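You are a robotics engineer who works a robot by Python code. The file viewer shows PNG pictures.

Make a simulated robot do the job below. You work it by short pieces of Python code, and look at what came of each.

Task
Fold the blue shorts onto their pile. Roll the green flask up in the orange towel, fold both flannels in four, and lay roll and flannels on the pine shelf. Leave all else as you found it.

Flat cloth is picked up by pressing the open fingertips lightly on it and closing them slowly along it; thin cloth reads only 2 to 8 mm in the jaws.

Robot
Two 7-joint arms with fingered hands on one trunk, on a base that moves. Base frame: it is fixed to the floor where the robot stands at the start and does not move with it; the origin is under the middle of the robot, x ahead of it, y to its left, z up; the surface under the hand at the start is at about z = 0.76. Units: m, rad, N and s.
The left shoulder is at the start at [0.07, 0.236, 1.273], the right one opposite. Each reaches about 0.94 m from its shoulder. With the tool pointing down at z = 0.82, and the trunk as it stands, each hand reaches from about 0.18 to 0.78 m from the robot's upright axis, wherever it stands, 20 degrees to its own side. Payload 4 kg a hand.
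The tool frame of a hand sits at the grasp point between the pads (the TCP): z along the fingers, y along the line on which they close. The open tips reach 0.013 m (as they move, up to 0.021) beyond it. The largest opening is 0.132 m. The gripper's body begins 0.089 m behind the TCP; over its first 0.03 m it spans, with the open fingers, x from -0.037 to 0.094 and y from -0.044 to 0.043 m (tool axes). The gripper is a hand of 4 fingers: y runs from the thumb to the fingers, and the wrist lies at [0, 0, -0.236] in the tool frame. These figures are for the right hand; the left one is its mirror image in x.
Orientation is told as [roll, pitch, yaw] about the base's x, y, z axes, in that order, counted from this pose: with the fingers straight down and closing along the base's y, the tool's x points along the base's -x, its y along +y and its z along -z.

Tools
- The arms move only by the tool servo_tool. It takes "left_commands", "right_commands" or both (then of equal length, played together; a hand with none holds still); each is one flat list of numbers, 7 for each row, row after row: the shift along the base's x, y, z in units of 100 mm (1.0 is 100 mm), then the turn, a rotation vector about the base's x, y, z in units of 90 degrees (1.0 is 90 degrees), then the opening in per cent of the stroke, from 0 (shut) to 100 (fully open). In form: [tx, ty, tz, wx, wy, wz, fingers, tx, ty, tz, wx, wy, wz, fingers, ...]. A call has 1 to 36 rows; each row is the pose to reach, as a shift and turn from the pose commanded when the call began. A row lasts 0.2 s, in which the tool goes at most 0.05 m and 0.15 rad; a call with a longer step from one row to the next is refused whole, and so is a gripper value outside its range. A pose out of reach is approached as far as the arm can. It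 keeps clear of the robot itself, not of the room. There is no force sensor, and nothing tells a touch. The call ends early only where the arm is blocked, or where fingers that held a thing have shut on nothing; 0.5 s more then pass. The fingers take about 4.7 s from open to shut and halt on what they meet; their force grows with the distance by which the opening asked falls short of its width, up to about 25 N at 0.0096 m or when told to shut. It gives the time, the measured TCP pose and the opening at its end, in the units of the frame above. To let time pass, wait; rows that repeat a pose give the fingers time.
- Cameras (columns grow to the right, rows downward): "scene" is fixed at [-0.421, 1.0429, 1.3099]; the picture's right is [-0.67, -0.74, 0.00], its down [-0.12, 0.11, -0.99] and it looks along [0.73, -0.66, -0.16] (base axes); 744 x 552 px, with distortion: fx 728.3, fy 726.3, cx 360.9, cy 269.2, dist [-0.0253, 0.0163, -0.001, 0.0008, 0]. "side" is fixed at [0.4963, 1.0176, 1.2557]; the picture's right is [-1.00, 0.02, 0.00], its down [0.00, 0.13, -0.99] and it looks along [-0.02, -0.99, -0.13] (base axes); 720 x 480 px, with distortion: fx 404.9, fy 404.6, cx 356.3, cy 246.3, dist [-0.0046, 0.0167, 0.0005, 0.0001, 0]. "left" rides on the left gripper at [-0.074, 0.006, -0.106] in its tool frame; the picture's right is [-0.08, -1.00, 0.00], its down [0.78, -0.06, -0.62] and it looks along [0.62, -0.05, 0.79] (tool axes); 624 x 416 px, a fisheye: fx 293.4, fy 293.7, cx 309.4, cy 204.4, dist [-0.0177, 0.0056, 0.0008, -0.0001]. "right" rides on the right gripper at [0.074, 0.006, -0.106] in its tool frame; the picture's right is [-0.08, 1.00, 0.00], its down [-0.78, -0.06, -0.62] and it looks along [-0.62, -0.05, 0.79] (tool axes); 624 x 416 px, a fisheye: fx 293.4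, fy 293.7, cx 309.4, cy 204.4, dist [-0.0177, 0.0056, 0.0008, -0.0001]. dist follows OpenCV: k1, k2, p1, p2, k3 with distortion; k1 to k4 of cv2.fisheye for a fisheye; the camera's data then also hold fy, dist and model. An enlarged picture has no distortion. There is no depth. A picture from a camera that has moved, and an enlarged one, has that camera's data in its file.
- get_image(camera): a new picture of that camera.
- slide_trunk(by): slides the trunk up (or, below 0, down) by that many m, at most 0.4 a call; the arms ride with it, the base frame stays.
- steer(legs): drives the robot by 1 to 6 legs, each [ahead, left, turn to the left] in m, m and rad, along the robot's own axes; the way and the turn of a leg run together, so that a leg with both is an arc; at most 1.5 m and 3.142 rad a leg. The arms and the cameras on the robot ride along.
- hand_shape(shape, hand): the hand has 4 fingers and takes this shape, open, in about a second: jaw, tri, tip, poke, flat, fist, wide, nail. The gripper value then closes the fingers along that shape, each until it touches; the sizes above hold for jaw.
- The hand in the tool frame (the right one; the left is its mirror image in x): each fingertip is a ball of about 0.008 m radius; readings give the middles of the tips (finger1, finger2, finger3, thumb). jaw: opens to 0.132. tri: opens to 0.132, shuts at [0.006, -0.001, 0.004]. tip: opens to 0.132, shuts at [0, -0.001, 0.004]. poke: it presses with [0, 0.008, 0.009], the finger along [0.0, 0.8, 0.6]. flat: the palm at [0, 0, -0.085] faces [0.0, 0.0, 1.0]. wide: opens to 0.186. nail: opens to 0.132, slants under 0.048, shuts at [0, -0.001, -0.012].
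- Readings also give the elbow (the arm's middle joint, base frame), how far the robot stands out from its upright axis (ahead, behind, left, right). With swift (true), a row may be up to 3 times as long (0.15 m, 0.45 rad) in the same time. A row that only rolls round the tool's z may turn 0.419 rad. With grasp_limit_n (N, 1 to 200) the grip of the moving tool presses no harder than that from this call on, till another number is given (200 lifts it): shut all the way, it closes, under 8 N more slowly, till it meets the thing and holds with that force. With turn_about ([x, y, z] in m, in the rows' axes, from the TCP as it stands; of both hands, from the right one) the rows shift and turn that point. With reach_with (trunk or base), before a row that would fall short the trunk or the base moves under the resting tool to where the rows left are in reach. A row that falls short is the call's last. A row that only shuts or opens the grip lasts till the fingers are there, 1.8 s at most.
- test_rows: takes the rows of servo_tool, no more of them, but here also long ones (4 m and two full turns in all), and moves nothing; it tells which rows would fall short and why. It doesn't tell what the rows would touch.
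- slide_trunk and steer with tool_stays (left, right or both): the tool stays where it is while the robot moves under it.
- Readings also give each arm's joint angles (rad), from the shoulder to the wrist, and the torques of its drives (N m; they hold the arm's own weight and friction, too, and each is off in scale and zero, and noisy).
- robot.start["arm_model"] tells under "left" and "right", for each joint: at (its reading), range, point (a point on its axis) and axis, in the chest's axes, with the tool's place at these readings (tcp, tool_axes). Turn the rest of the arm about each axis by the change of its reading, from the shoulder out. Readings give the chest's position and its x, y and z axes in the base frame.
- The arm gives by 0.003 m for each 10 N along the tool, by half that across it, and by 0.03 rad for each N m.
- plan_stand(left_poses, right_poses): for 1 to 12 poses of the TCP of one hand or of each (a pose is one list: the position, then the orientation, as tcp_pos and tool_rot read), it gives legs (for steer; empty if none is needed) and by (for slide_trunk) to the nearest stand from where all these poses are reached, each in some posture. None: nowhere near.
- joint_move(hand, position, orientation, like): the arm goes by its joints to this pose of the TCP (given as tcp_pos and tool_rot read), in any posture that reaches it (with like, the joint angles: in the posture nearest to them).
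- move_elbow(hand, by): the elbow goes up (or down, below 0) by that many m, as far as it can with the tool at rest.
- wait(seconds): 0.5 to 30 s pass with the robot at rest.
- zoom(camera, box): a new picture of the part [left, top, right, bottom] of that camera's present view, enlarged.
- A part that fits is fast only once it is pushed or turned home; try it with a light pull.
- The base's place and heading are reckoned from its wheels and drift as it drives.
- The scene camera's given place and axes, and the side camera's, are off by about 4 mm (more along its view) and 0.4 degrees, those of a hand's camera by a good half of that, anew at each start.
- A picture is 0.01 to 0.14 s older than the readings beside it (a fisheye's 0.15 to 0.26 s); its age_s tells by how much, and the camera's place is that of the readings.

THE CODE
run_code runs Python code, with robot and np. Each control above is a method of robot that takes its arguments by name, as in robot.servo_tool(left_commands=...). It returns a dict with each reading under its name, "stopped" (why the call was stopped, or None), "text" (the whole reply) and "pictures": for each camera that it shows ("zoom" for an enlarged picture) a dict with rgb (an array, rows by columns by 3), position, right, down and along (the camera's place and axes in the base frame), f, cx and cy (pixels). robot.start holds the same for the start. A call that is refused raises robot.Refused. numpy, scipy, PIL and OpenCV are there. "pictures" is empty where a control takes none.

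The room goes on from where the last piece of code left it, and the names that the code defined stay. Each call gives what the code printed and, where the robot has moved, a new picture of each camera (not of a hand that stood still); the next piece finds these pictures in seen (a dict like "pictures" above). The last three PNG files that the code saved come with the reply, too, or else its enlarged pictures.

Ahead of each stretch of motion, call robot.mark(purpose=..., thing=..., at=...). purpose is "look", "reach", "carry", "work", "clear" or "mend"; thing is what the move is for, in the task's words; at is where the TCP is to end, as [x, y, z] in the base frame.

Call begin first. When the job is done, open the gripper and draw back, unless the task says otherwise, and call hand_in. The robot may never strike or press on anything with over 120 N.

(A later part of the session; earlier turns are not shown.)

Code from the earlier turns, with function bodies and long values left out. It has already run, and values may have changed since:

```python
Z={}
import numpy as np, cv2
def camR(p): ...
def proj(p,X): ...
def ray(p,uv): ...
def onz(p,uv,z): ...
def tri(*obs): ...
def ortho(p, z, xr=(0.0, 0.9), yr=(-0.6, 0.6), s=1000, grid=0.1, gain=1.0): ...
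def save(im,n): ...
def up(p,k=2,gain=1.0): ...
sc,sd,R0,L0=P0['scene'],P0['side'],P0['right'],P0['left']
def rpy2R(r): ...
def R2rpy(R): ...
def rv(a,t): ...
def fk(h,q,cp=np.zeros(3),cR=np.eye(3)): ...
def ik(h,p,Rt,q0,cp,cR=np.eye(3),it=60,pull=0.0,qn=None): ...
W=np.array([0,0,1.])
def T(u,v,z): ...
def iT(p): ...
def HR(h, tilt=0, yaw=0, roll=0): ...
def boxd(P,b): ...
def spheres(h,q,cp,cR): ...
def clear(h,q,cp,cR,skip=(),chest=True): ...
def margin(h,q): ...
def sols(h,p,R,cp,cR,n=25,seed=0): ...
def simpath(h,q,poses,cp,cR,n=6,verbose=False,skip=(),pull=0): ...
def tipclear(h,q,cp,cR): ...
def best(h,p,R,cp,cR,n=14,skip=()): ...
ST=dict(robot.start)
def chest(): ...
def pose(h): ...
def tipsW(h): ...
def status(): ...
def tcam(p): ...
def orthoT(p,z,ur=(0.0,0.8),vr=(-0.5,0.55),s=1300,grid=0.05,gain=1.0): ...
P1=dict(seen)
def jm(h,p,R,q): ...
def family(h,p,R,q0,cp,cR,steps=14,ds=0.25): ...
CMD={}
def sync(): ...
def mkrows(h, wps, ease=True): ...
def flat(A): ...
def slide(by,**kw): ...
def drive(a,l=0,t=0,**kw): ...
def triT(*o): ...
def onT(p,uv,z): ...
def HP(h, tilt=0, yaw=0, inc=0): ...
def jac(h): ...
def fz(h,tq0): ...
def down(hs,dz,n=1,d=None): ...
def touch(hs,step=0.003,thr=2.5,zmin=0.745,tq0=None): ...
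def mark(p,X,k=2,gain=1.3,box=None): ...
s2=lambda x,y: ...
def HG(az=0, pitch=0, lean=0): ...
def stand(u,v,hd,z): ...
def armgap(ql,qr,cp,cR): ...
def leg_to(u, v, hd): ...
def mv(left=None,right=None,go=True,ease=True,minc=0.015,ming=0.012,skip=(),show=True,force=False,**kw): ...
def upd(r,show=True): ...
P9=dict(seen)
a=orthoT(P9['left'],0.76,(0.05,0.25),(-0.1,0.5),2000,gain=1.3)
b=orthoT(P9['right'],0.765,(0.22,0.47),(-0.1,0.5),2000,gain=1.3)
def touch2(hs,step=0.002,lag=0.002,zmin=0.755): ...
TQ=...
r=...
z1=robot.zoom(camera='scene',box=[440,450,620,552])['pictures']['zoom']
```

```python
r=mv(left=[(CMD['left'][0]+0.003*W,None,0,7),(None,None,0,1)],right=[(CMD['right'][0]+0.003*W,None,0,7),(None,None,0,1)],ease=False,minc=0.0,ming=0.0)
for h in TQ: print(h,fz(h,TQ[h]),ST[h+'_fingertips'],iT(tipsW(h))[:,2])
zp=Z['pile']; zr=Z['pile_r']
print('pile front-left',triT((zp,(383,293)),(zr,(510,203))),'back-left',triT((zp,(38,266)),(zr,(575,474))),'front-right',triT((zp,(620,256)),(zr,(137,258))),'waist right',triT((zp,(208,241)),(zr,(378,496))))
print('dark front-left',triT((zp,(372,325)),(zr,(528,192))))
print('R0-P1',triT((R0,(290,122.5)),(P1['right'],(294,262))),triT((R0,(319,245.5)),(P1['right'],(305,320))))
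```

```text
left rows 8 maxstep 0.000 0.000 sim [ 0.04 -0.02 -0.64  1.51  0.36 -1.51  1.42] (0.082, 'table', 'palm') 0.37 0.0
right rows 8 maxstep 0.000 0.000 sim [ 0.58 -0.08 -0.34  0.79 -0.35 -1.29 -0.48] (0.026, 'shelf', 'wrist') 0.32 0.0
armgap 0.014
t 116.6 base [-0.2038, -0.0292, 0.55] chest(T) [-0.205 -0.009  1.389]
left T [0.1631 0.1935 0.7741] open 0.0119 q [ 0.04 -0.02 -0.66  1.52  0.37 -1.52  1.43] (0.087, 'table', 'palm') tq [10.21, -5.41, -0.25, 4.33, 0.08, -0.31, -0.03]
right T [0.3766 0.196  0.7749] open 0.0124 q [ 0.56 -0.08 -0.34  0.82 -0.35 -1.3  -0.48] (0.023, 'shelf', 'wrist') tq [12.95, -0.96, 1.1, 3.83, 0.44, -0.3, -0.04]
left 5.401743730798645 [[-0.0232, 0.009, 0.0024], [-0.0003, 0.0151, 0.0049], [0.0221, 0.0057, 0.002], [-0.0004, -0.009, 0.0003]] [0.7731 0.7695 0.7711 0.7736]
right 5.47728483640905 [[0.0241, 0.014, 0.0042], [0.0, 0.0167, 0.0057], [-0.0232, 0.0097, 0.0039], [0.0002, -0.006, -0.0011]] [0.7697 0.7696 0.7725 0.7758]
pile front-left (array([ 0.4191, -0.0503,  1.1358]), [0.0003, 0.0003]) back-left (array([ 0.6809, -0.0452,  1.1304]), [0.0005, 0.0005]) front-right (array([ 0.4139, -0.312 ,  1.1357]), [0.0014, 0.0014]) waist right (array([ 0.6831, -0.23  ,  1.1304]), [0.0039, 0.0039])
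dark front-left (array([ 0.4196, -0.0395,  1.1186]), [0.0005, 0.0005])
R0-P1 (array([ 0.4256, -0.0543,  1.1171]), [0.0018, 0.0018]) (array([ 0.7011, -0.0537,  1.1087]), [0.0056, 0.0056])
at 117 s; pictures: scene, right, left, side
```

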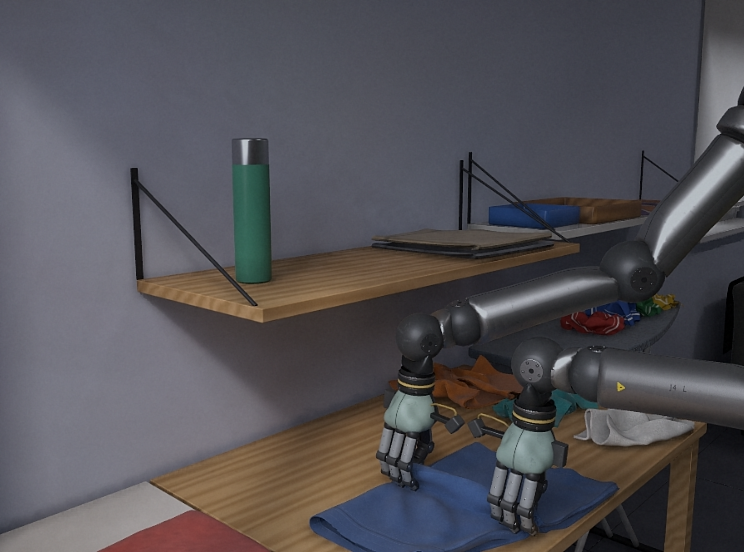

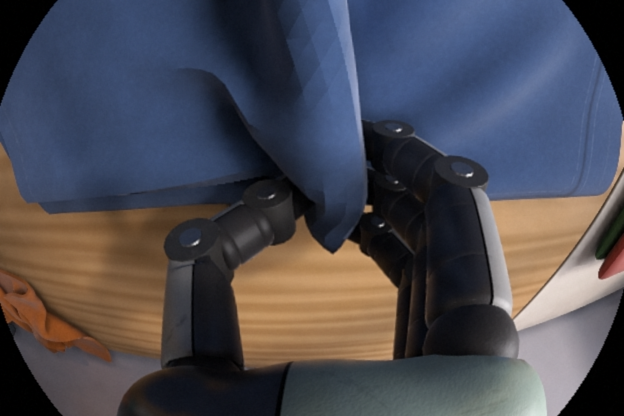

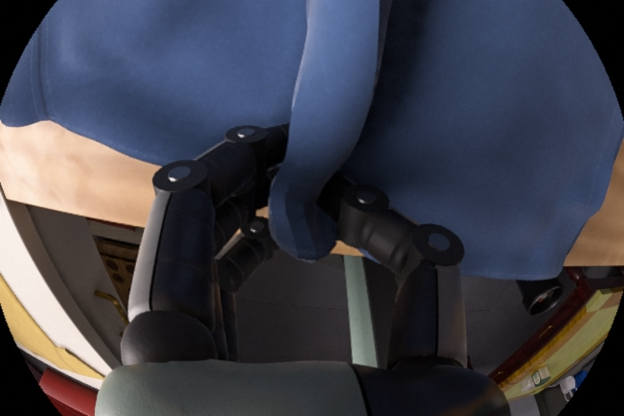

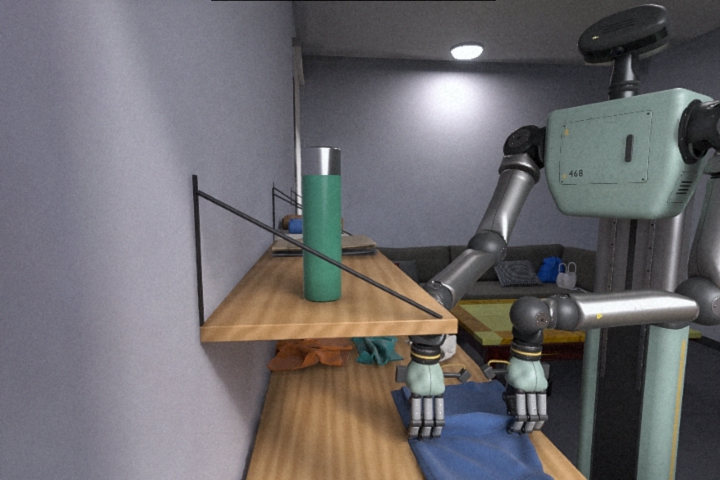

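```python
def pair(u,v,z,az,pitch,d=0.1065,lean=(-4,4)):
    s=np.array([-np.sin(np.radians(az)),np.cos(np.radians(az)),0]); c=np.array([u,v,z])
    return {'left':(T(*(c+d*s)),HG(az,pitch,lean[0])),'right':(T(*(c-d*s)),HG(az,pitch,lean[1]))}
def simseq(stages,q=None,verbose=False,skip=()):
    q=q or {h:np.array(ST[h+'_joint angles']) for h in ['left','right']}; q=dict(q)
    for st,ps in stages:
        cp,cR=chest() if st is None else stand(*st)
        print('stand',st,{h:iT(fk(h,q[h],cp,cR)[0]).round(3) for h in q})
        for p in ps:
            s=''
            for h in p:
                o=simpath(h,q[h],[p[h]],cp,cR,n=6,skip=skip); q[h]=o[0][-1]; s+=f' {h[0]} {q[h].round(2)} {o[1]} m{o[2]} e{float(o[3])}'
            print('  ',s,'gap',armgap(q['left'],q['right'],cp,cR))
    return q
A1=[pair(0.24,0.194,0.79,90,0,lean=(-4,-3)),pair(0.225,0.194,0.86,88,2,lean=(-4,-2)),pair(0.225,0.2,0.99,75,12),pair(0.235,0.21,1.05,50,25),pair(0.25,0.22,1.09,27,35)]
for st in [(-0.2,-0.193,0,1.455),(-0.16,-0.193,0,1.455)]:
    A2=[pair(0.33,-0.193,1.2,0,55),pair(0.37,-0.193,1.38,0,75),pair(0.55,-0.193,1.38,0,62),pair(0.68,-0.193,1.35,0,50),pair(0.58,-0.193,1.26,0,58),pair(0.47,-0.193,1.155,0,72),pair(0.37,-0.193,1.15,0,72)]
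    q=simseq([(None,A1),(st,A2)])
```

```text
stand None {'left': array([0.162, 0.193, 0.775]), 'right': array([0.376, 0.195, 0.776])}
    l [-0.04  0.04 -0.64  1.67  0.36 -1.55  1.39] (0.089, 'table', 'palm') m0.39 e0.0 r [ 0.48 -0.08 -0.35  0.99 -0.35 -1.42 -0.41] (0.024, 'shelf', 'wrist') m0.32 e0.0 gap 0.016
    l [ 0.01  0.16 -0.76  1.9   0.38 -1.75  1.47] (0.11, 'chest', 'fore') m0.25 e0.0 r [ 0.38 -0.13 -0.23  1.3  -0.41 -1.65 -0.41] (0.029, 'shelf', 'wrist') m0.27 e0.0 gap 0.018
    l [ 0.16  0.31 -0.84  2.19  0.26 -2.01  1.46] (0.074, 'chest', 'fore') m0.0 e0.029 r [ 0.34 -0.33  0.06  1.69 -0.37 -1.96 -0.48] (0.028, 'shelf', 'palm') m0.05 e0.0 gap 0.047
    l [ 0.22  0.28 -0.69  2.29 -0.   -2.01  1.11] (0.069, 'chest', 'fore') m0.0 e0.005 r [ 0.16 -0.33  0.    2.08 -0.28 -1.88 -0.18] (0.033, 'shelf', 'palm') m0.06 e0.0 gap 0.03
    l [ 0.14  0.18 -0.45  2.32  0.02 -1.79  0.46] (0.069, 'chest', 'fore') m0.03 e0.0 r [ 0.1   0.01 -0.3   2.3  -0.29 -1.79  0.55] (0.059, 'chest', 'fore') m0.11 e0.0 gap 0.029
stand (-0.2, -0.193, 0, 1.455) {'left': array([ 0.309, -0.084,  1.157]), 'right': array([ 0.311, -0.297,  1.157])}
    l [ 0.36  0.62 -0.75  2.4  -0.15 -1.51  1.09] (0.071, 'chest', 'fore') m0.11 e0.0 r [ 0.29  0.51 -0.6   2.39 -0.46 -1.52  1.22] (0.063, 'chest', 'fore') m0.12 e0.0 gap 0.029
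    l [ 0.66  0.58 -0.69  2.46 -0.21 -1.57  1.08] (0.11, 'chest', 'fore') m0.05 e0.0 r [ 0.58  0.44 -0.53  2.45 -0.49 -1.58  1.17] (0.109, 'chest', 'fore') m0.06 e0.0 gap 0.029
    l [ 0.76  0.05 -0.29  1.8  -0.17 -1.46  0.47] (0.137, 'chest', 'upper') m0.15 e0.0 r [ 0.79  0.06 -0.27  1.78 -0.45 -1.46  0.72] (0.14, 'chest', 'fore') m0.16 e0.0 gap 0.029
    l [ 1.12 -0.06 -0.19  1.04 -0.19 -1.28  0.38] (0.081, 'wall', 'palm') m0.34 e0.0 r [ 1.16 -0.01 -0.25  1.01 -0.4  -1.25  0.63] (0.081, 'wall', 'palm') m0.39 e0.0 gap 0.029
    l [ 0.66  0.1  -0.37  1.63 -0.09 -1.24  0.47] (0.099, 'wall', 'palm') m0.35 e0.0 r [ 0.71  0.19 -0.44  1.62 -0.3  -1.23  0.76] (0.07, 'rodR2', 'palm') m0.41 e0.0 gap 0.029
    l [ 0.4   0.48 -0.92  1.9   0.62 -0.86  0.42] (0.05, 'shelf', 'palm') m0.57 e0.0 r [ 0.61  0.6  -1.2   1.9   0.69 -0.94  0.63] (0.049, 'rodR', 'palm') m0.62 e0.0 gap 0.029
    l [ 0.24  0.53 -1.06  2.15  1.03 -0.83  0.09] (0.057, 'shelf', 'palm') m0.36 e0.0 r [ 0.5   0.62 -1.38  2.13  1.22 -0.91  0.19] (0.057, 'shelf', 'palm') m0.24 e0.0 gap 0.029
stand None {'left': array([0.162, 0.193, 0.775]), 'right': array([0.376, 0.195, 0.776])}
    l [-0.04  0.04 -0.64  1.67  0.36 -1.55  1.39] (0.089, 'table', 'palm') m0.39 e0.0 r [ 0.48 -0.08 -0.35  0.99 -0.35 -1.42 -0.41] (0.024, 'shelf', 'wrist') m0.32 e0.0 gap 0.016
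    l [ 0.01  0.16 -0.76  1.9   0.38 -1.75  1.47] (0.11, 'chest', 'fore') m0.25 e0.0 r [ 0.38 -0.13 -0.23  1.3  -0.41 -1.65 -0.41] (0.029, 'shelf', 'wrist') m0.27 e0.0 gap 0.018
    l [ 0.16  0.31 -0.84  2.19  0.26 -2.01  1.46] (0.074, 'chest', 'fore') m0.0 e0.029 r [ 0.34 -0.33  0.06  1.69 -0.37 -1.96 -0.48] (0.028, 'shelf', 'palm') m0.05 e0.0 gap 0.047
    l [ 0.22  0.28 -0.69  2.29 -0.   -2.01  1.11] (0.069, 'chest', 'fore') m0.0 e0.005 r [ 0.16 -0.33  0.    2.08 -0.28 -1.88 -0.18] (0.033, 'shelf', 'palm') m0.06 e0.0 gap 0.03
    l [ 0.14  0.18 -0.45  2.32  0.02 -1.79  0.46] (0.069, 'chest', 'fore') m0.03 e0.0 r [ 0.1   0.01 -0.3   2.3  -0.29 -1.79  0.55] (0.059, 'chest', 'fore') m0.11 e0.0 gap 0.029
stand (-0.16, -0.193, 0, 1.455) {'left': array([ 0.349, -0.084,  1.157]), 'right': array([ 0.351, -0.297,  1.157])}
    l [ 0.36  0.68 -0.79  2.5  -0.3  -1.57  1.29] (0.069, 'chest', 'fore') m0.01 e0.0 r [ 0.24  0.54 -0.61  2.5  -0.57 -1.59  1.35] (0.059, 'chest', 'fore') m0.02 e0.0 gap 0.029
    l [ 0.38 -0.28 -0.04  2.51 -1.47 -1.71  1.26] (0.032, 'chest', 'fore') m0.0 e0.014 r [ 0.38 -0.28 -0.05  2.51 -1.47 -1.72  1.27] (0.033, 'chest', 'fore') m0.0 e0.013 gap 0.015
    l [ 0.82 -0.08 -0.03  1.83 -1.4  -1.59  1.41] (0.063, 'chest', 'fore') m0.02 e0.0 r [ 0.83 -0.08 -0.04  1.83 -1.41 -1.59  1.42] (0.063, 'chest', 'fore') m0.02 e0.0 gap 0.029
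    l [ 1.19  0.14 -0.41  1.13 -0.99 -1.19  1.32] (0.081, 'wall', 'palm') m0.1 e0.0 r [ 1.2   0.14 -0.42  1.13 -0.99 -1.19  1.33] (0.081, 'wall', 'palm') m0.1 e0.0 gap 0.029
    l [ 0.82  0.39 -0.6   1.75 -0.8  -1.21  1.45] (0.099, 'wall', 'palm') m0.46 e0.0 r [ 0.82  0.39 -0.61  1.74 -0.8  -1.21  1.46] (0.07, 'rodR2', 'palm') m0.46 e0.0 gap 0.029
    l [ 1.16  0.67 -1.98  1.99  1.   -1.13  0.93] (0.051, 'shelf', 'palm') m0.47 e0.0 r [ 1.2   0.66 -2.02  1.99  1.01 -1.15  0.96] (0.049, 'rodR', 'palm') m0.46 e0.0 gap 0.029
    l [ 0.51  0.61 -1.52  2.22  1.47 -0.86  0.02] (0.057, 'shelf', 'palm') m0.0 e0.0 r [ 0.5   0.6  -1.51  2.22  1.47 -0.86  0.01] (0.057, 'shelf', 'palm') m0.0 e0.0 gap 0.029
at 117 s; pictures: none, as the robot has not moved
```

```python
def mvp(ps,ns,op=0,**kw):
    ops=op if isinstance(op,(list,tuple)) else [op]*len(ps)
    return mv(left=[(p['left'][0],p['left'][1],o,n) for p,n,o in zip(ps,ns,ops)],right=[(p['right'][0],p['right'][1],o,n) for p,n,o in zip(ps,ns,ops)],**kw)
robot.mark(purpose='work',thing='blue shorts',at=list(T(0.29,0.12,1.09)))
r=mvp([pair(0.245,0.194,0.792,90,0,lean=(-4,-3)),pair(0.228,0.194,0.85,88,2,lean=(-4,-2)),pair(0.232,0.198,0.91,80,8,lean=(-4,0))],[3,4,4],minc=0.012,ming=0.01)
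z1=robot.zoom(camera='scene',box=[330,350,640,552])['pictures']['zoom']; save(up(z1,1.3,1.7),'b')
```

```text
left rows 11 maxstep 0.021 0.059 sim [ 0.12  0.23 -0.83  2.    0.31 -1.88  1.47] (0.087, 'table', 'palm') 0.12 0.0
right rows 11 maxstep 0.020 0.059 sim [ 0.33 -0.2  -0.07  1.49 -0.4  -1.75 -0.42] (0.026, 'shelf', 'palm') 0.2 0.0
armgap 0.015
t 119.8 base [-0.2038, -0.0292, 0.55] chest(T) [-0.204 -0.008  1.39 ]
left T [0.1273 0.2166 0.9104] open 0.0113 q [ 0.12  0.22 -0.83  2.    0.27 -1.89  1.5 ] (0.096, 'chest', 'fore') tq [12.12, -3.01, 1.29, 5.26, 0.13, -0.51, -0.09]
right T [0.3368 0.1801 0.9102] open 0.01 q [ 0.31 -0.16 -0.21  1.52  0.04 -1.75 -0.74] (0.027, 'shelf', 'palm') tq [13.78, -3.96, -0.01, 6.02, 0.15, 0.55, 0.0]
at 120 s; pictures: scene, right, left, side, b.png
```

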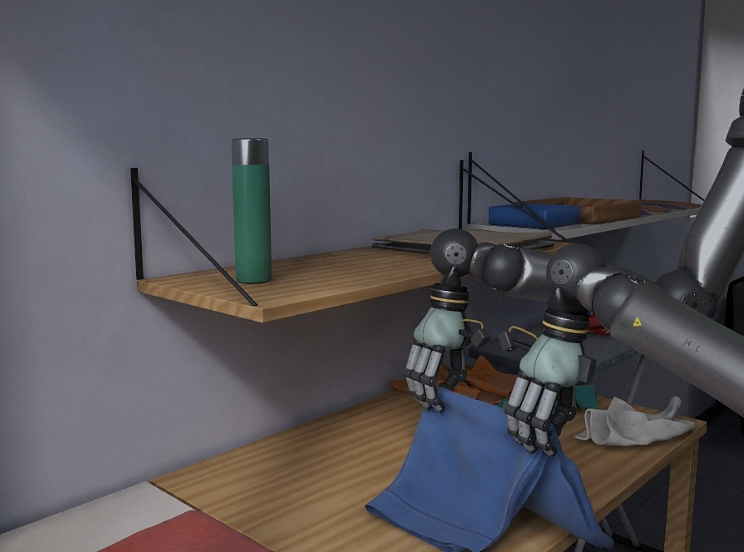

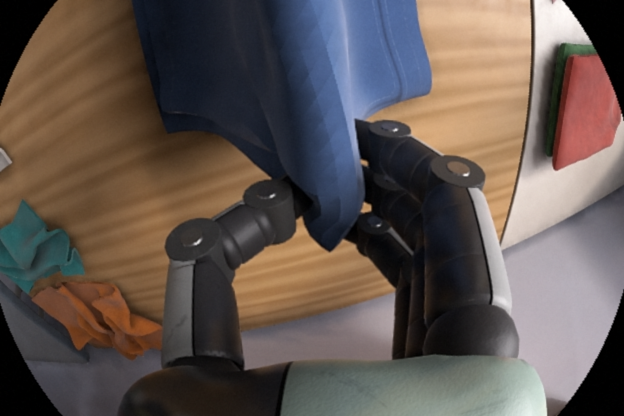

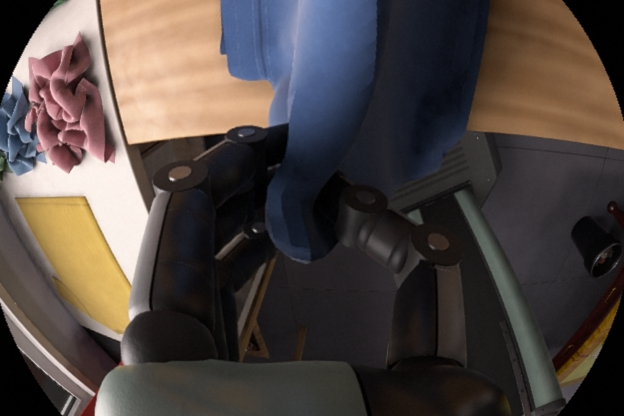

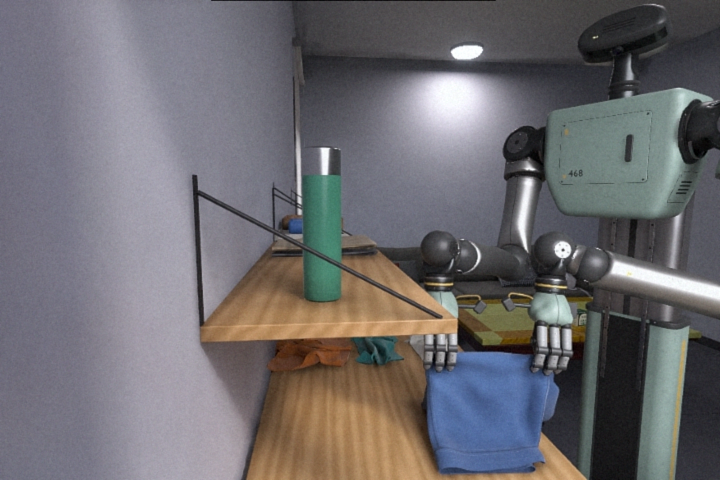

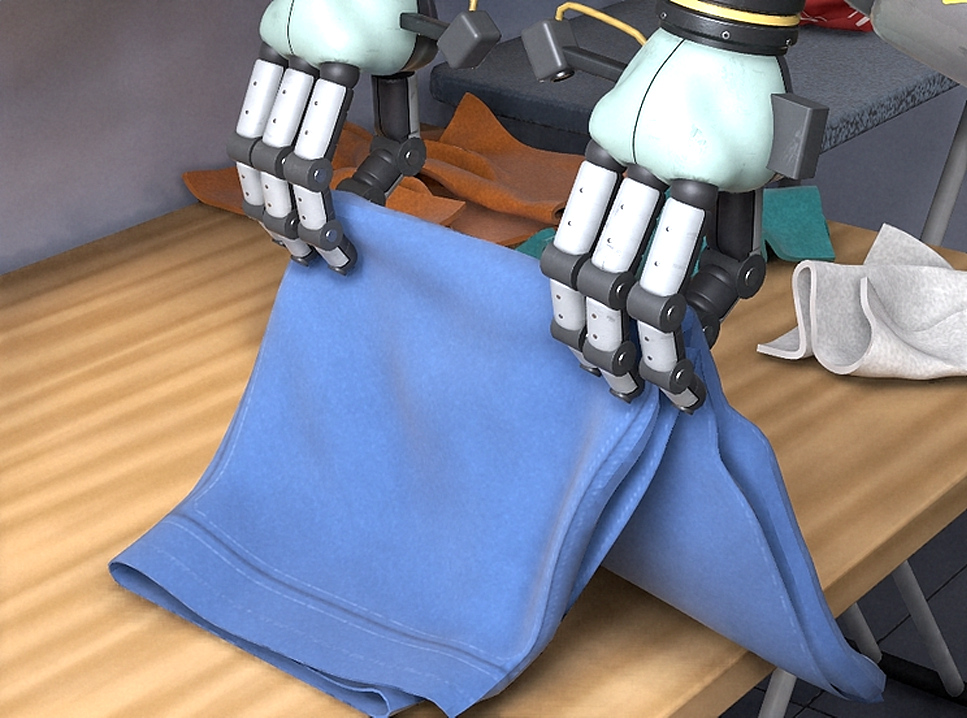

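```python
r=mvp([pair(0.238,0.203,0.975,64,19,lean=(-4,2)),pair(0.245,0.21,1.03,46,29),pair(0.25,0.22,1.09,27,38)],[4,4,4],minc=0.015,ming=0.01)
if r and not r['stopped']:
    robot.mark(purpose='carry',thing='blue shorts',at=list(T(0.47,-0.3,1.155)))
    lg=leg_to(-0.205,-0.19,0); print(lg)
    r=drive(*lg); r=slide(0.065)
```

```text
left rows 12 maxstep 0.025 0.121 sim [ 0.15  0.28 -0.53  2.34  0.09 -1.73  0.5 ] (0.074, 'chest', 'fore') 0.04 0.0
right rows 12 maxstep 0.023 0.121 sim [ 0.2   0.32 -0.61  2.33  0.24 -1.73  0.43] (0.026, 'shelf', 'palm') 0.19 0.0
armgap 0.021
t 122.8 base [-0.2037, -0.0292, 0.55] chest(T) [-0.204 -0.008  1.39 ]
left T [0.2015 0.3136 1.0903] open 0.0095 q [ 0.16  0.28 -0.54  2.34  0.08 -1.74  0.52] (0.073, 'chest', 'fore') tq [16.15, 2.39, 3.08, 4.64, 0.32, 0.22, -0.02]
right T [0.2979 0.1268 1.0901] open 0.01 q [ 0.25  0.38 -0.7   2.33  0.41 -1.73  0.37] (0.08, 'chest', 'fore') tq [9.06, 2.56, 5.72, 4.59, 0.62, 0.34, -0.06]
(-0.04282607203563373, -0.17814300099737604, -0.46166466584029675)
t 125.1 base [-0.192, -0.2112, 0.091] chest(T) [-0.205 -0.196  1.389]
left T [ 0.3017 -0.0849  1.0908] open 0.0092 q [ 0.16  0.29 -0.54  2.34  0.08 -1.73  0.52] (0.073, 'chest', 'fore') tq [15.98, 2.35, 3.19, 4.2, 0.37, 0.16, -0.03]
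right T [ 0.3052 -0.2949  1.0903] open 0.01 q [ 0.25  0.38 -0.69  2.33  0.41 -1.73  0.36] (0.08, 'chest', 'fore') tq [9.03, 1.97, 5.47, 4.22, 0.58, 0.64, -0.04]
t 126.5 base [-0.192, -0.2112, 0.091] chest(T) [-0.205 -0.194  1.455]
left T [ 0.3017 -0.0841  1.1557] open 0.0089 q [ 0.16  0.29 -0.54  2.34  0.08 -1.74  0.53] (0.074, 'chest', 'fore') tq [16.26, 0.61, 2.93, 4.73, 0.39, 0.29, -0.1]
right T [ 0.305  -0.2927  1.1549] open 0.01 q [ 0.25  0.38 -0.7   2.33  0.4  -1.73  0.37] (0.08, 'chest', 'fore') tq [9.7, 1.53, 5.01, 4.88, 0.38, 0.57, -0.05]
at 127 s; pictures: scene, right, left, side
```

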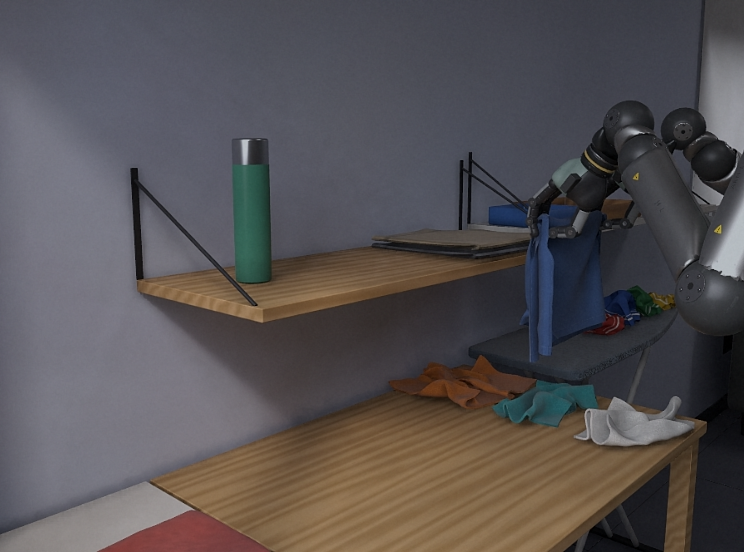

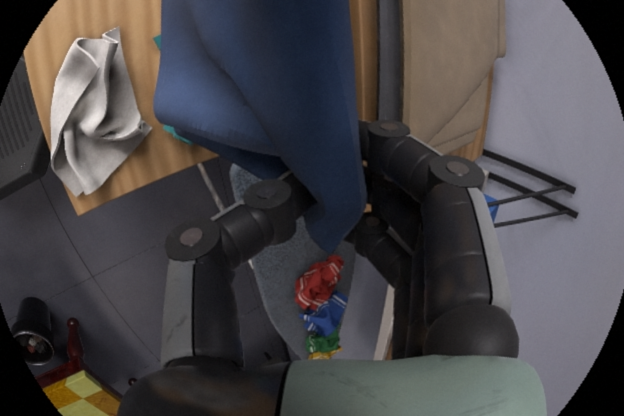

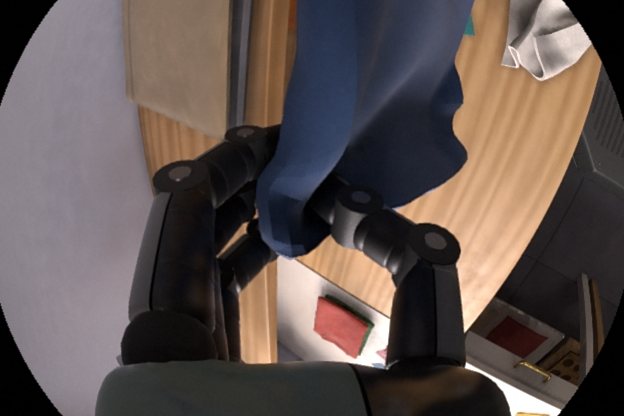

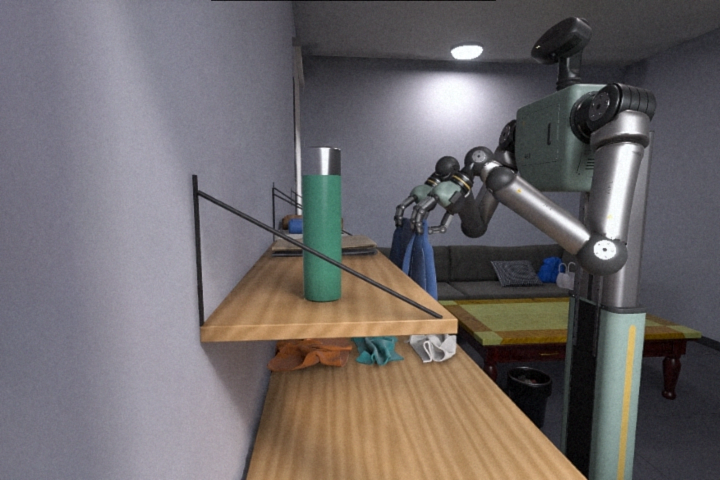

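```python
P10=dict(seen)
print('table corner',onT(P10['right'],[(78,215)],0.754),' (was 0.108,-0.418)')
print('pile corners L',onT(P10['left'],[(226,140),(130,97)],1.125),'R',onT(P10['right'],[(410,153),(500,57)],1.125))
print('pile FL',triT((P10['left'],(225,139)),(Z['pile_r'],(510,203))),'BL',triT((P10['left'],(132,97)),(Z['pile_r'],(575,474))))
def onv(p,uv,v):
    q=tcam(p); d=ray(q,uv); t=(v-q['position'][1])/d[:,1]; return (q['position']+d*t[:,None]).round(4)
print('bottom',onv(P10['scene'],[(534,361),(545,356)],-0.06),'top',onv(P10['scene'],[(543,214)],-0.06), 'tips',onv(P10['scene'],[(538,232),(551,231)],-0.08))
z1=robot.zoom(camera='scene',box=[470,170,680,380])['pictures']['zoom']; save(up(z1,1.3,1.7),'b')
```

```text
table corner [ 0.1103 -0.4245  0.754 ]  (was 0.108,-0.418)
pile corners L [[ 0.4003 -0.0685  1.125 ]
 [ 0.6072 -0.0719  1.125 ]] R [[ 0.4277 -0.3204  1.125 ]
 [ 0.6419 -0.2402  1.125 ]]
pile FL (array([ 0.4311, -0.0544,  1.1034]), [0.0005, 0.0005]) BL (array([ 0.7252, -0.0482,  1.0845]), [0.003, 0.003])
bottom [[ 0.3008 -0.06    0.9357]
 [ 0.2795 -0.06    0.9492]] top [[ 0.295  -0.06    1.2009]] tips [[ 0.3145 -0.08    1.1664]
 [ 0.2892 -0.08    1.1701]]
at 129 s; pictures: b.png
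```

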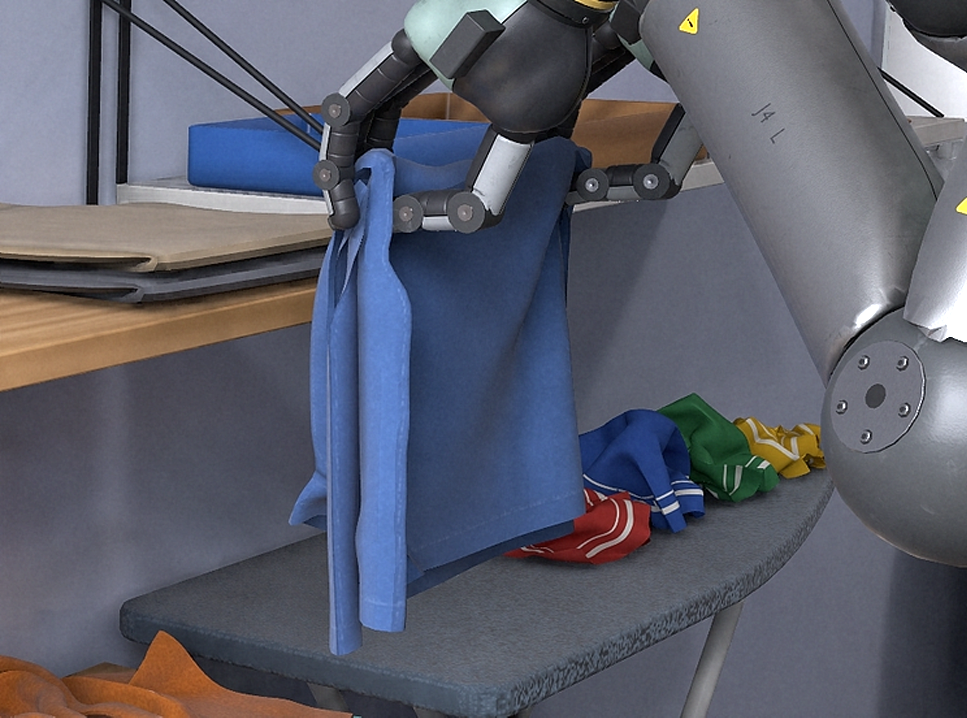

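```python
VC=-0.195
r=mvp([pair(0.33,VC,1.22,0,55),pair(0.372,VC,1.36,0,74),pair(0.43,VC,1.385,0,72),pair(0.58,VC,1.385,0,60),pair(0.675,VC,1.365,0,52)],[4,5,3,5,6])
z1=robot.zoom(camera='scene',box=[340,80,600,280])['pictures']['zoom']; save(up(z1,1.3,1.7),'b')
```

```text
left rows 23 maxstep 0.035 0.097 sim [ 1.13 -0.06 -0.21  1.06 -0.2  -1.27  0.41] (0.076, 'chest', 'fore') 0.06 0.0
right rows 23 maxstep 0.034 0.097 sim [ 1.11 -0.1  -0.16  1.09  0.02 -1.29  0.16] (0.082, 'chest', 'fore') 0.05 0.0
armgap 0.025
t 133.7 base [-0.192, -0.2112, 0.091] chest(T) [-0.2   -0.194  1.455]
left T [ 0.6751 -0.0908  1.3651] open 0.0081 q [ 1.12 -0.06 -0.22  1.1  -0.22 -1.29  0.43] (0.09, 'wall', 'palm') tq [38.18, 3.95, 2.12, 5.6, 1.11, 0.43, 0.01]
right T [ 0.6757 -0.3     1.3652] open 0.01 q [ 1.09 -0.09 -0.17  1.13 -0.02 -1.3   0.2 ] (0.09, 'wall', 'palm') tq [21.5, 3.37, 2.9, 5.77, 1.28, 1.07, -0.03]
at 134 s; pictures: scene, right, left, side, b.png
```

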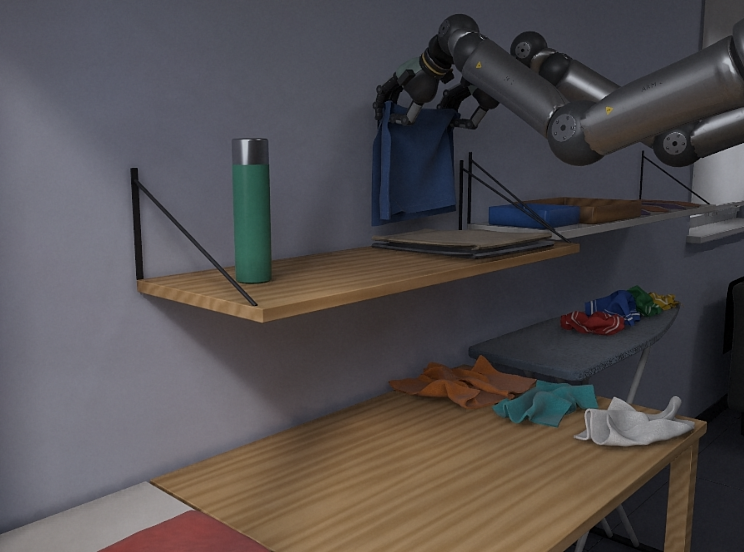

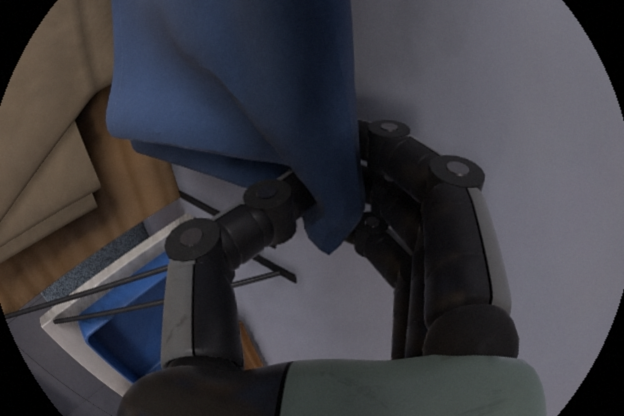

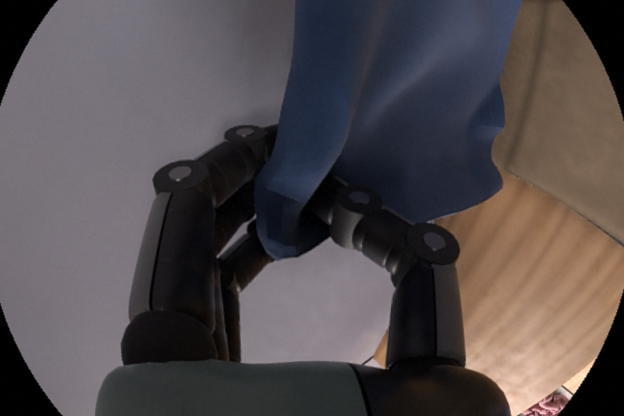

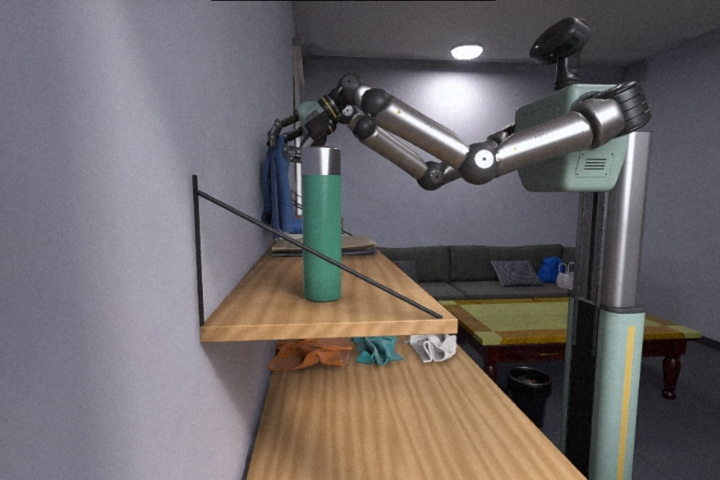

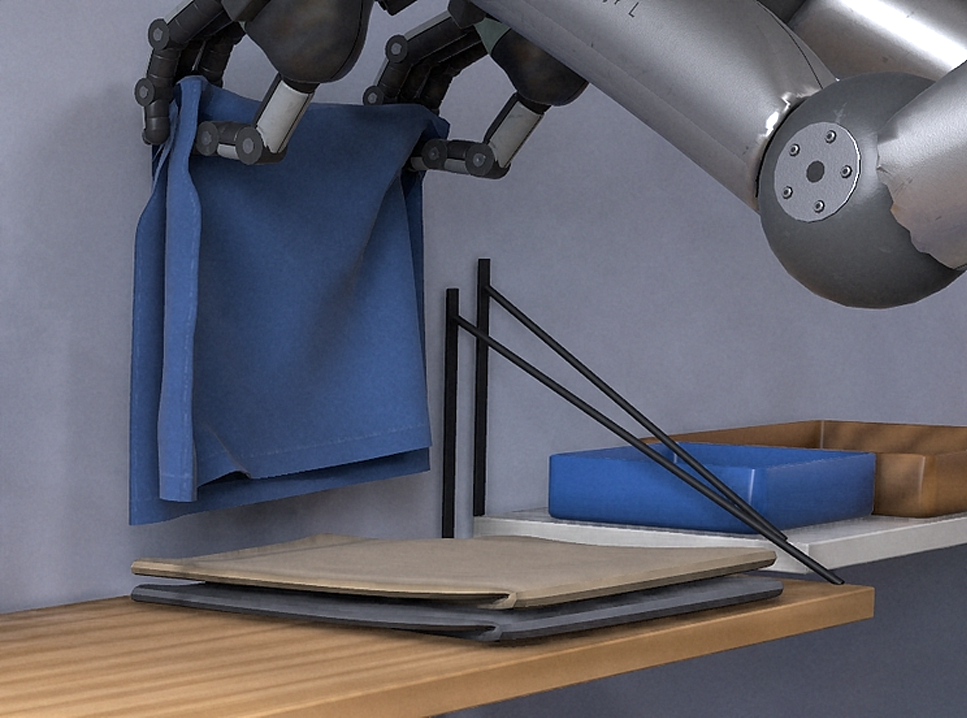

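```python
r=mvp([pair(0.662,VC,1.345,0,53),pair(0.622,VC,1.32,0,55),pair(0.565,VC,1.258,0,58),pair(0.515,VC,1.205,0,60)],[2,3,5,4])
z1=robot.zoom(camera='scene',box=[350,130,610,290])['pictures']['zoom']; save(up(z1,1.3,1.7),'b')
```

```text
left rows 14 maxstep 0.024 0.012 sim [ 0.5   0.29 -0.56  1.84  0.04 -1.19  0.58] (0.093, 'wall', 'palm') 0.35 0.0
right rows 14 maxstep 0.024 0.012 sim [ 0.44  0.19 -0.49  1.85  0.21 -1.18  0.31] (0.062, 'rodR', 'palm') 0.31 0.0
armgap 0.029
t 138.1 base [-0.192, -0.2112, 0.091] chest(T) [-0.203 -0.194  1.455]
left T [ 0.514  -0.0905  1.206 ] open 0.0081 q [ 0.51  0.28 -0.57  1.84  0.03 -1.19  0.59] (0.118, 'shelf', 'palm') tq [25.06, 3.32, 5.46, 4.02, 1.22, -0.08, -0.01]
right T [ 0.5152 -0.3     1.2065] open 0.01 q [ 0.44  0.18 -0.48  1.85  0.21 -1.18  0.3 ] (0.063, 'rodR', 'palm') tq [13.89, 1.79, 5.93, 4.87, 1.42, 0.64, -0.02]
at 138 s; pictures: scene, right, left, side, b.png
```

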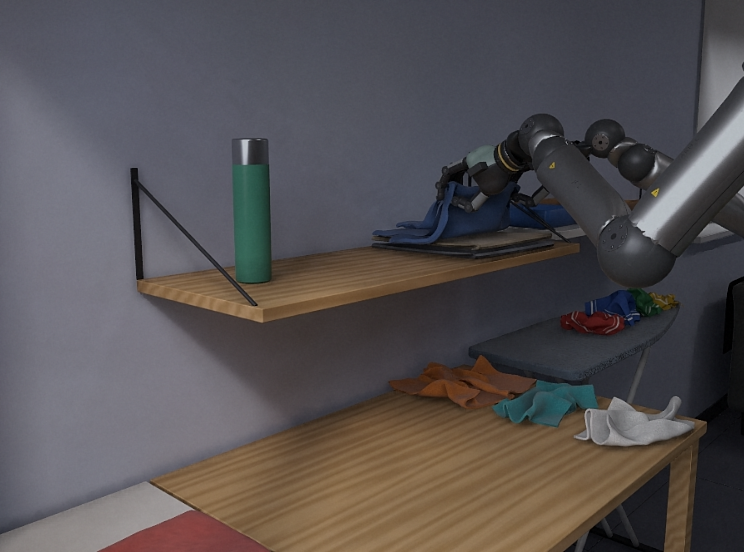

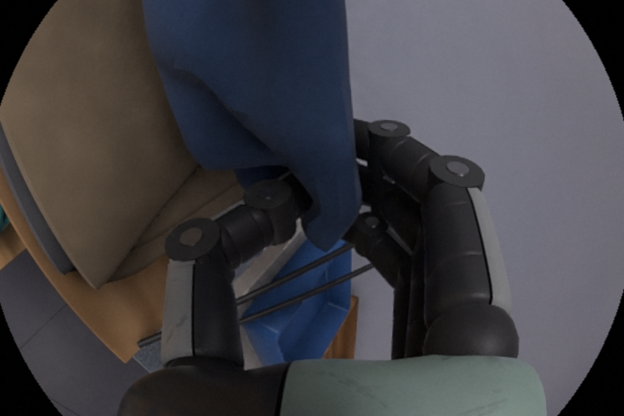

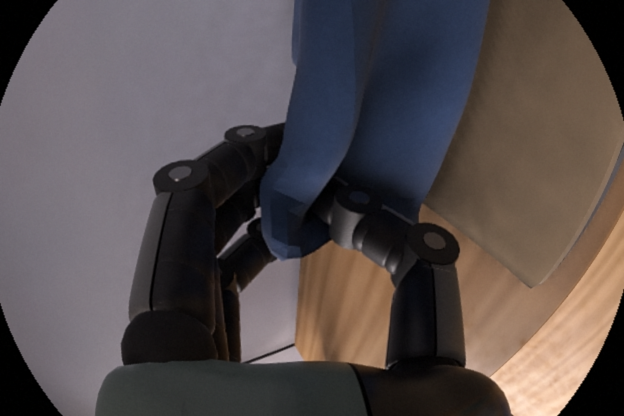

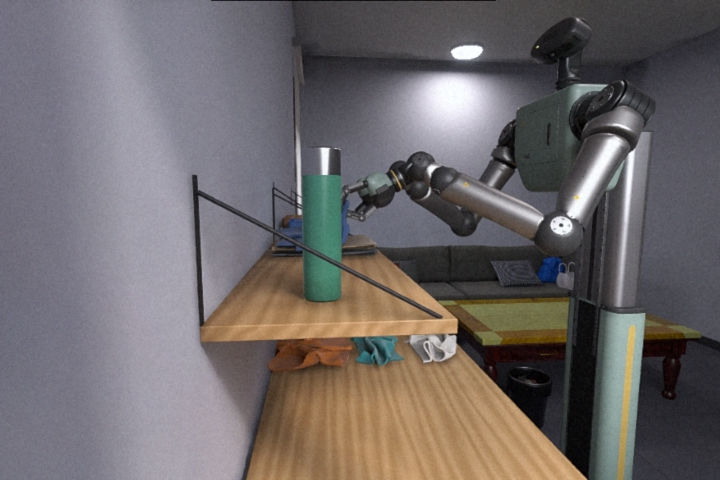

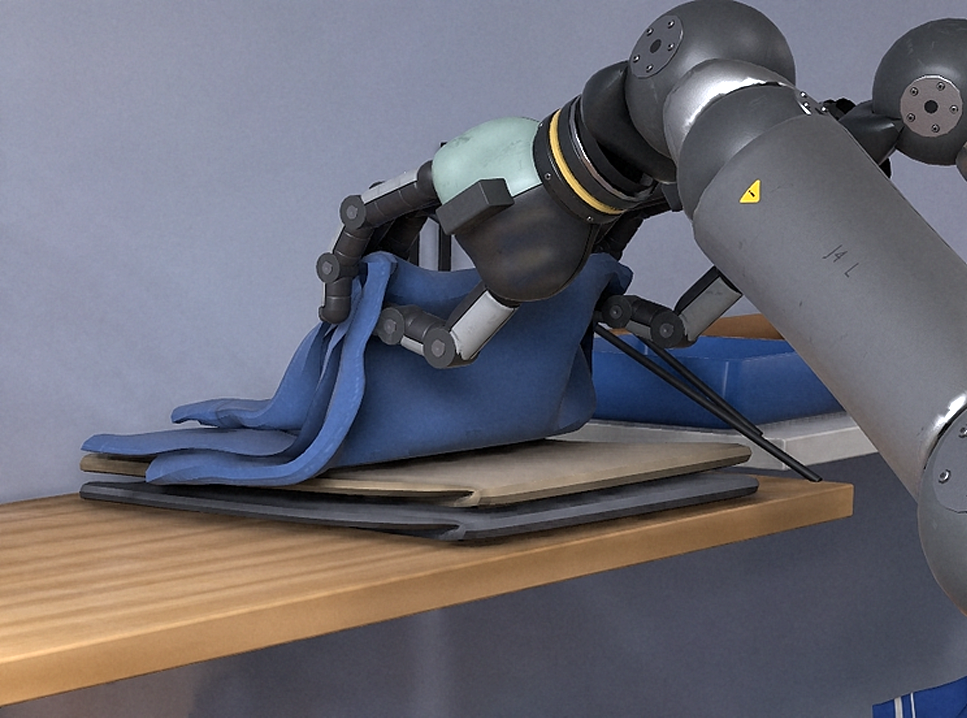

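```python
r=mvp([pair(0.485,VC,1.18,0,68),pair(0.458,VC,1.165,0,76)],[3,4])
z1=robot.zoom(camera='scene',box=[350,130,610,290])['pictures']['zoom']; save(up(z1,1.3,1.7),'b')
```

```text
left rows 7 maxstep 0.017 0.058 sim [ 0.47  0.53 -1.06  1.92  0.76 -0.82  0.42] (0.059, 'shelf', 'palm') 0.6 0.0
right rows 7 maxstep 0.017 0.058 sim [ 0.26  0.38 -0.78  1.94  0.64 -0.74  0.22] (0.049, 'rodR', 'palm') 0.58 0.0
armgap 0.029
t 139.9 base [-0.192, -0.2112, 0.091] chest(T) [-0.204 -0.193  1.455]
left T [ 0.4577 -0.0904  1.1652] open 0.0081 q [ 0.45  0.52 -1.04  1.92  0.74 -0.81  0.4 ] (0.061, 'shelf', 'palm') tq [20.25, 4.82, 5.93, 3.73, 1.54, 0.51, -0.06]
right T [ 0.4577 -0.3001  1.166 ] open 0.01 q [ 0.23  0.34 -0.73  1.94  0.62 -0.73  0.17] (0.061, 'shelf', 'palm') tq [10.04, 2.16, 5.85, 4.96, 1.95, 1.24, -0.05]
at 140 s; pictures: scene, right, left, side, b.png
```

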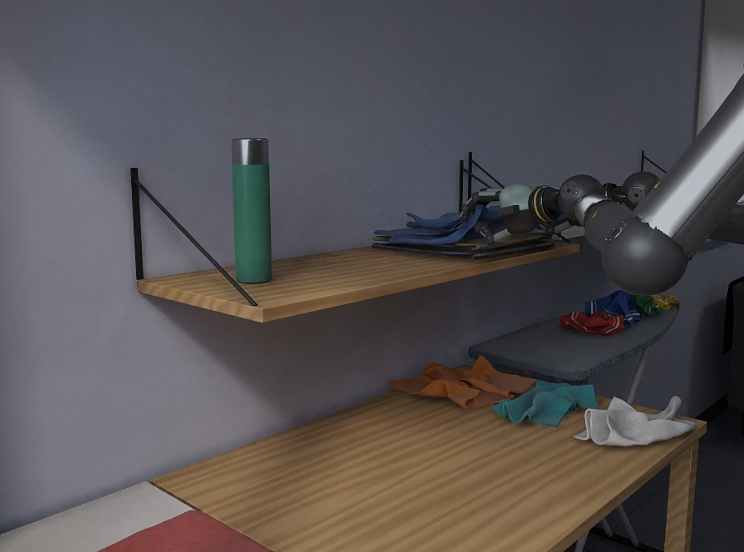

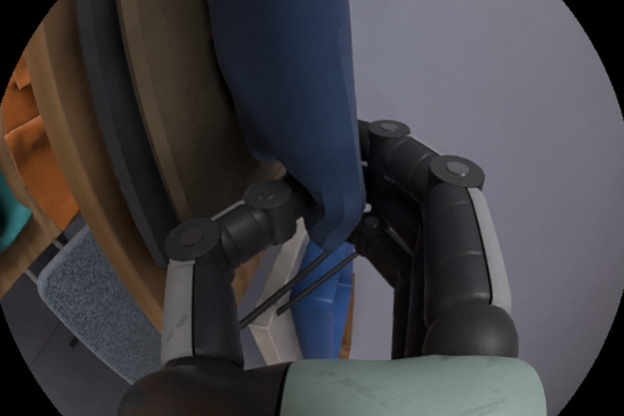

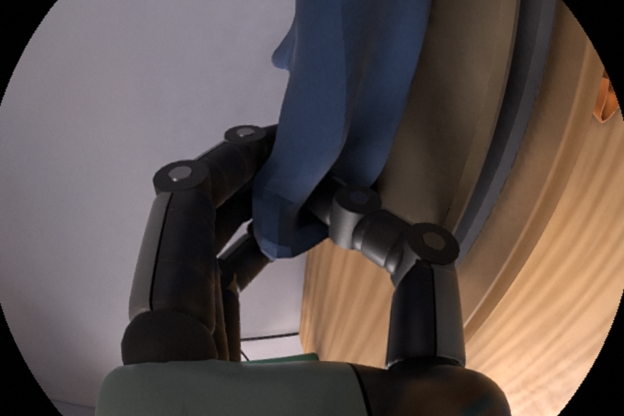

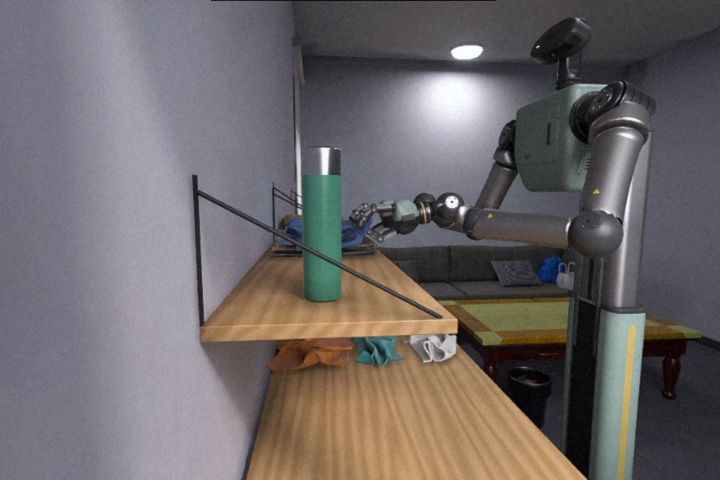

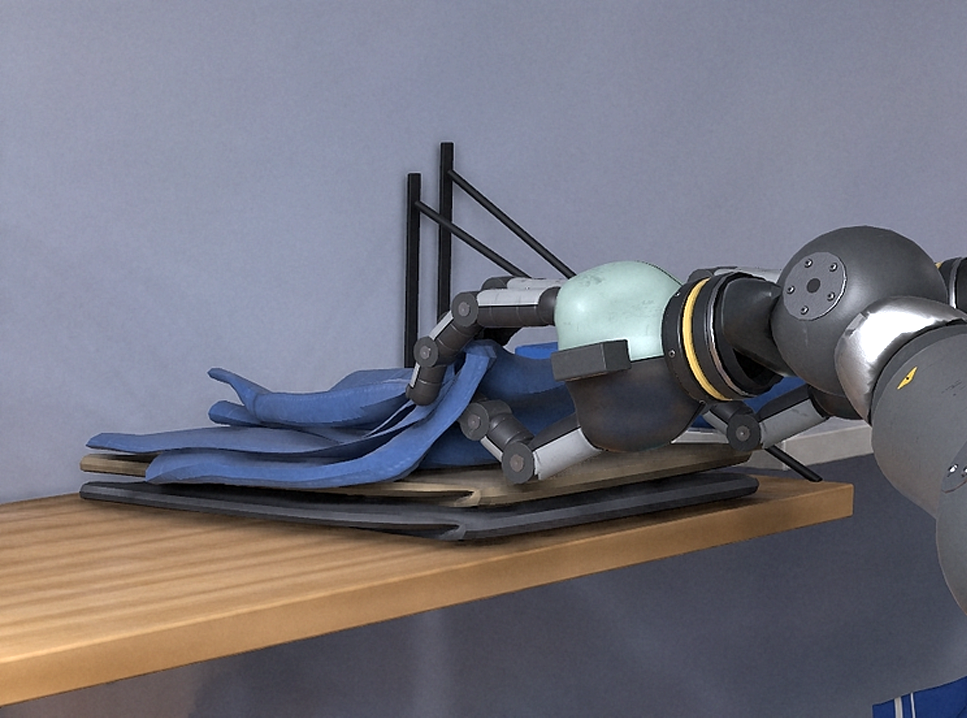

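```python
robot.mark(purpose='clear',thing='blue shorts',at=list(T(0.33,-0.3,1.2)))
r=mvp([pair(0.451,VC,1.176,0,76),pair(0.425,VC,1.176,0,76),pair(0.375,VC,1.170,0,74),pair(0.34,VC,1.185,0,66)],[5,3,4,4],op=[24,28,30,34])
z1=robot.zoom(camera='scene',box=[350,160,590,290])['pictures']['zoom']; save(up(z1,1.3,1.7),'b')
```

```text
left rows 16 maxstep 0.014 0.047 sim [ 0.31  0.44 -1.09  2.3   1.35 -1.04 -0.3 ] (0.058, 'chest', 'fore') 0.12 0.0
right rows 16 maxstep 0.014 0.047 sim [ 0.07  0.26 -0.81  2.32  1.12 -0.97 -0.42] (0.045, 'chest', 'fore') 0.19 0.0
armgap 0.029
t 144.0 base [-0.192, -0.2112, 0.091] chest(T) [-0.205 -0.194  1.455]
left T [ 0.34   -0.0884  1.184 ] open 0.044 q [ 0.27  0.43 -1.04  2.3   1.28 -1.02 -0.29] (0.057, 'chest', 'fore') tq [15.38, -0.38, 2.35, 4.48, -0.22, 1.09, 0.04]
right T [ 0.3402 -0.3023  1.1851] open 0.0432 q [ 0.07  0.27 -0.81  2.32  1.11 -0.97 -0.4 ] (0.045, 'chest', 'fore') tq [6.64, -1.37, 2.15, 5.14, -0.52, 1.28, -0.02]
at 144 s; pictures: scene, right, left, side, b.png
```

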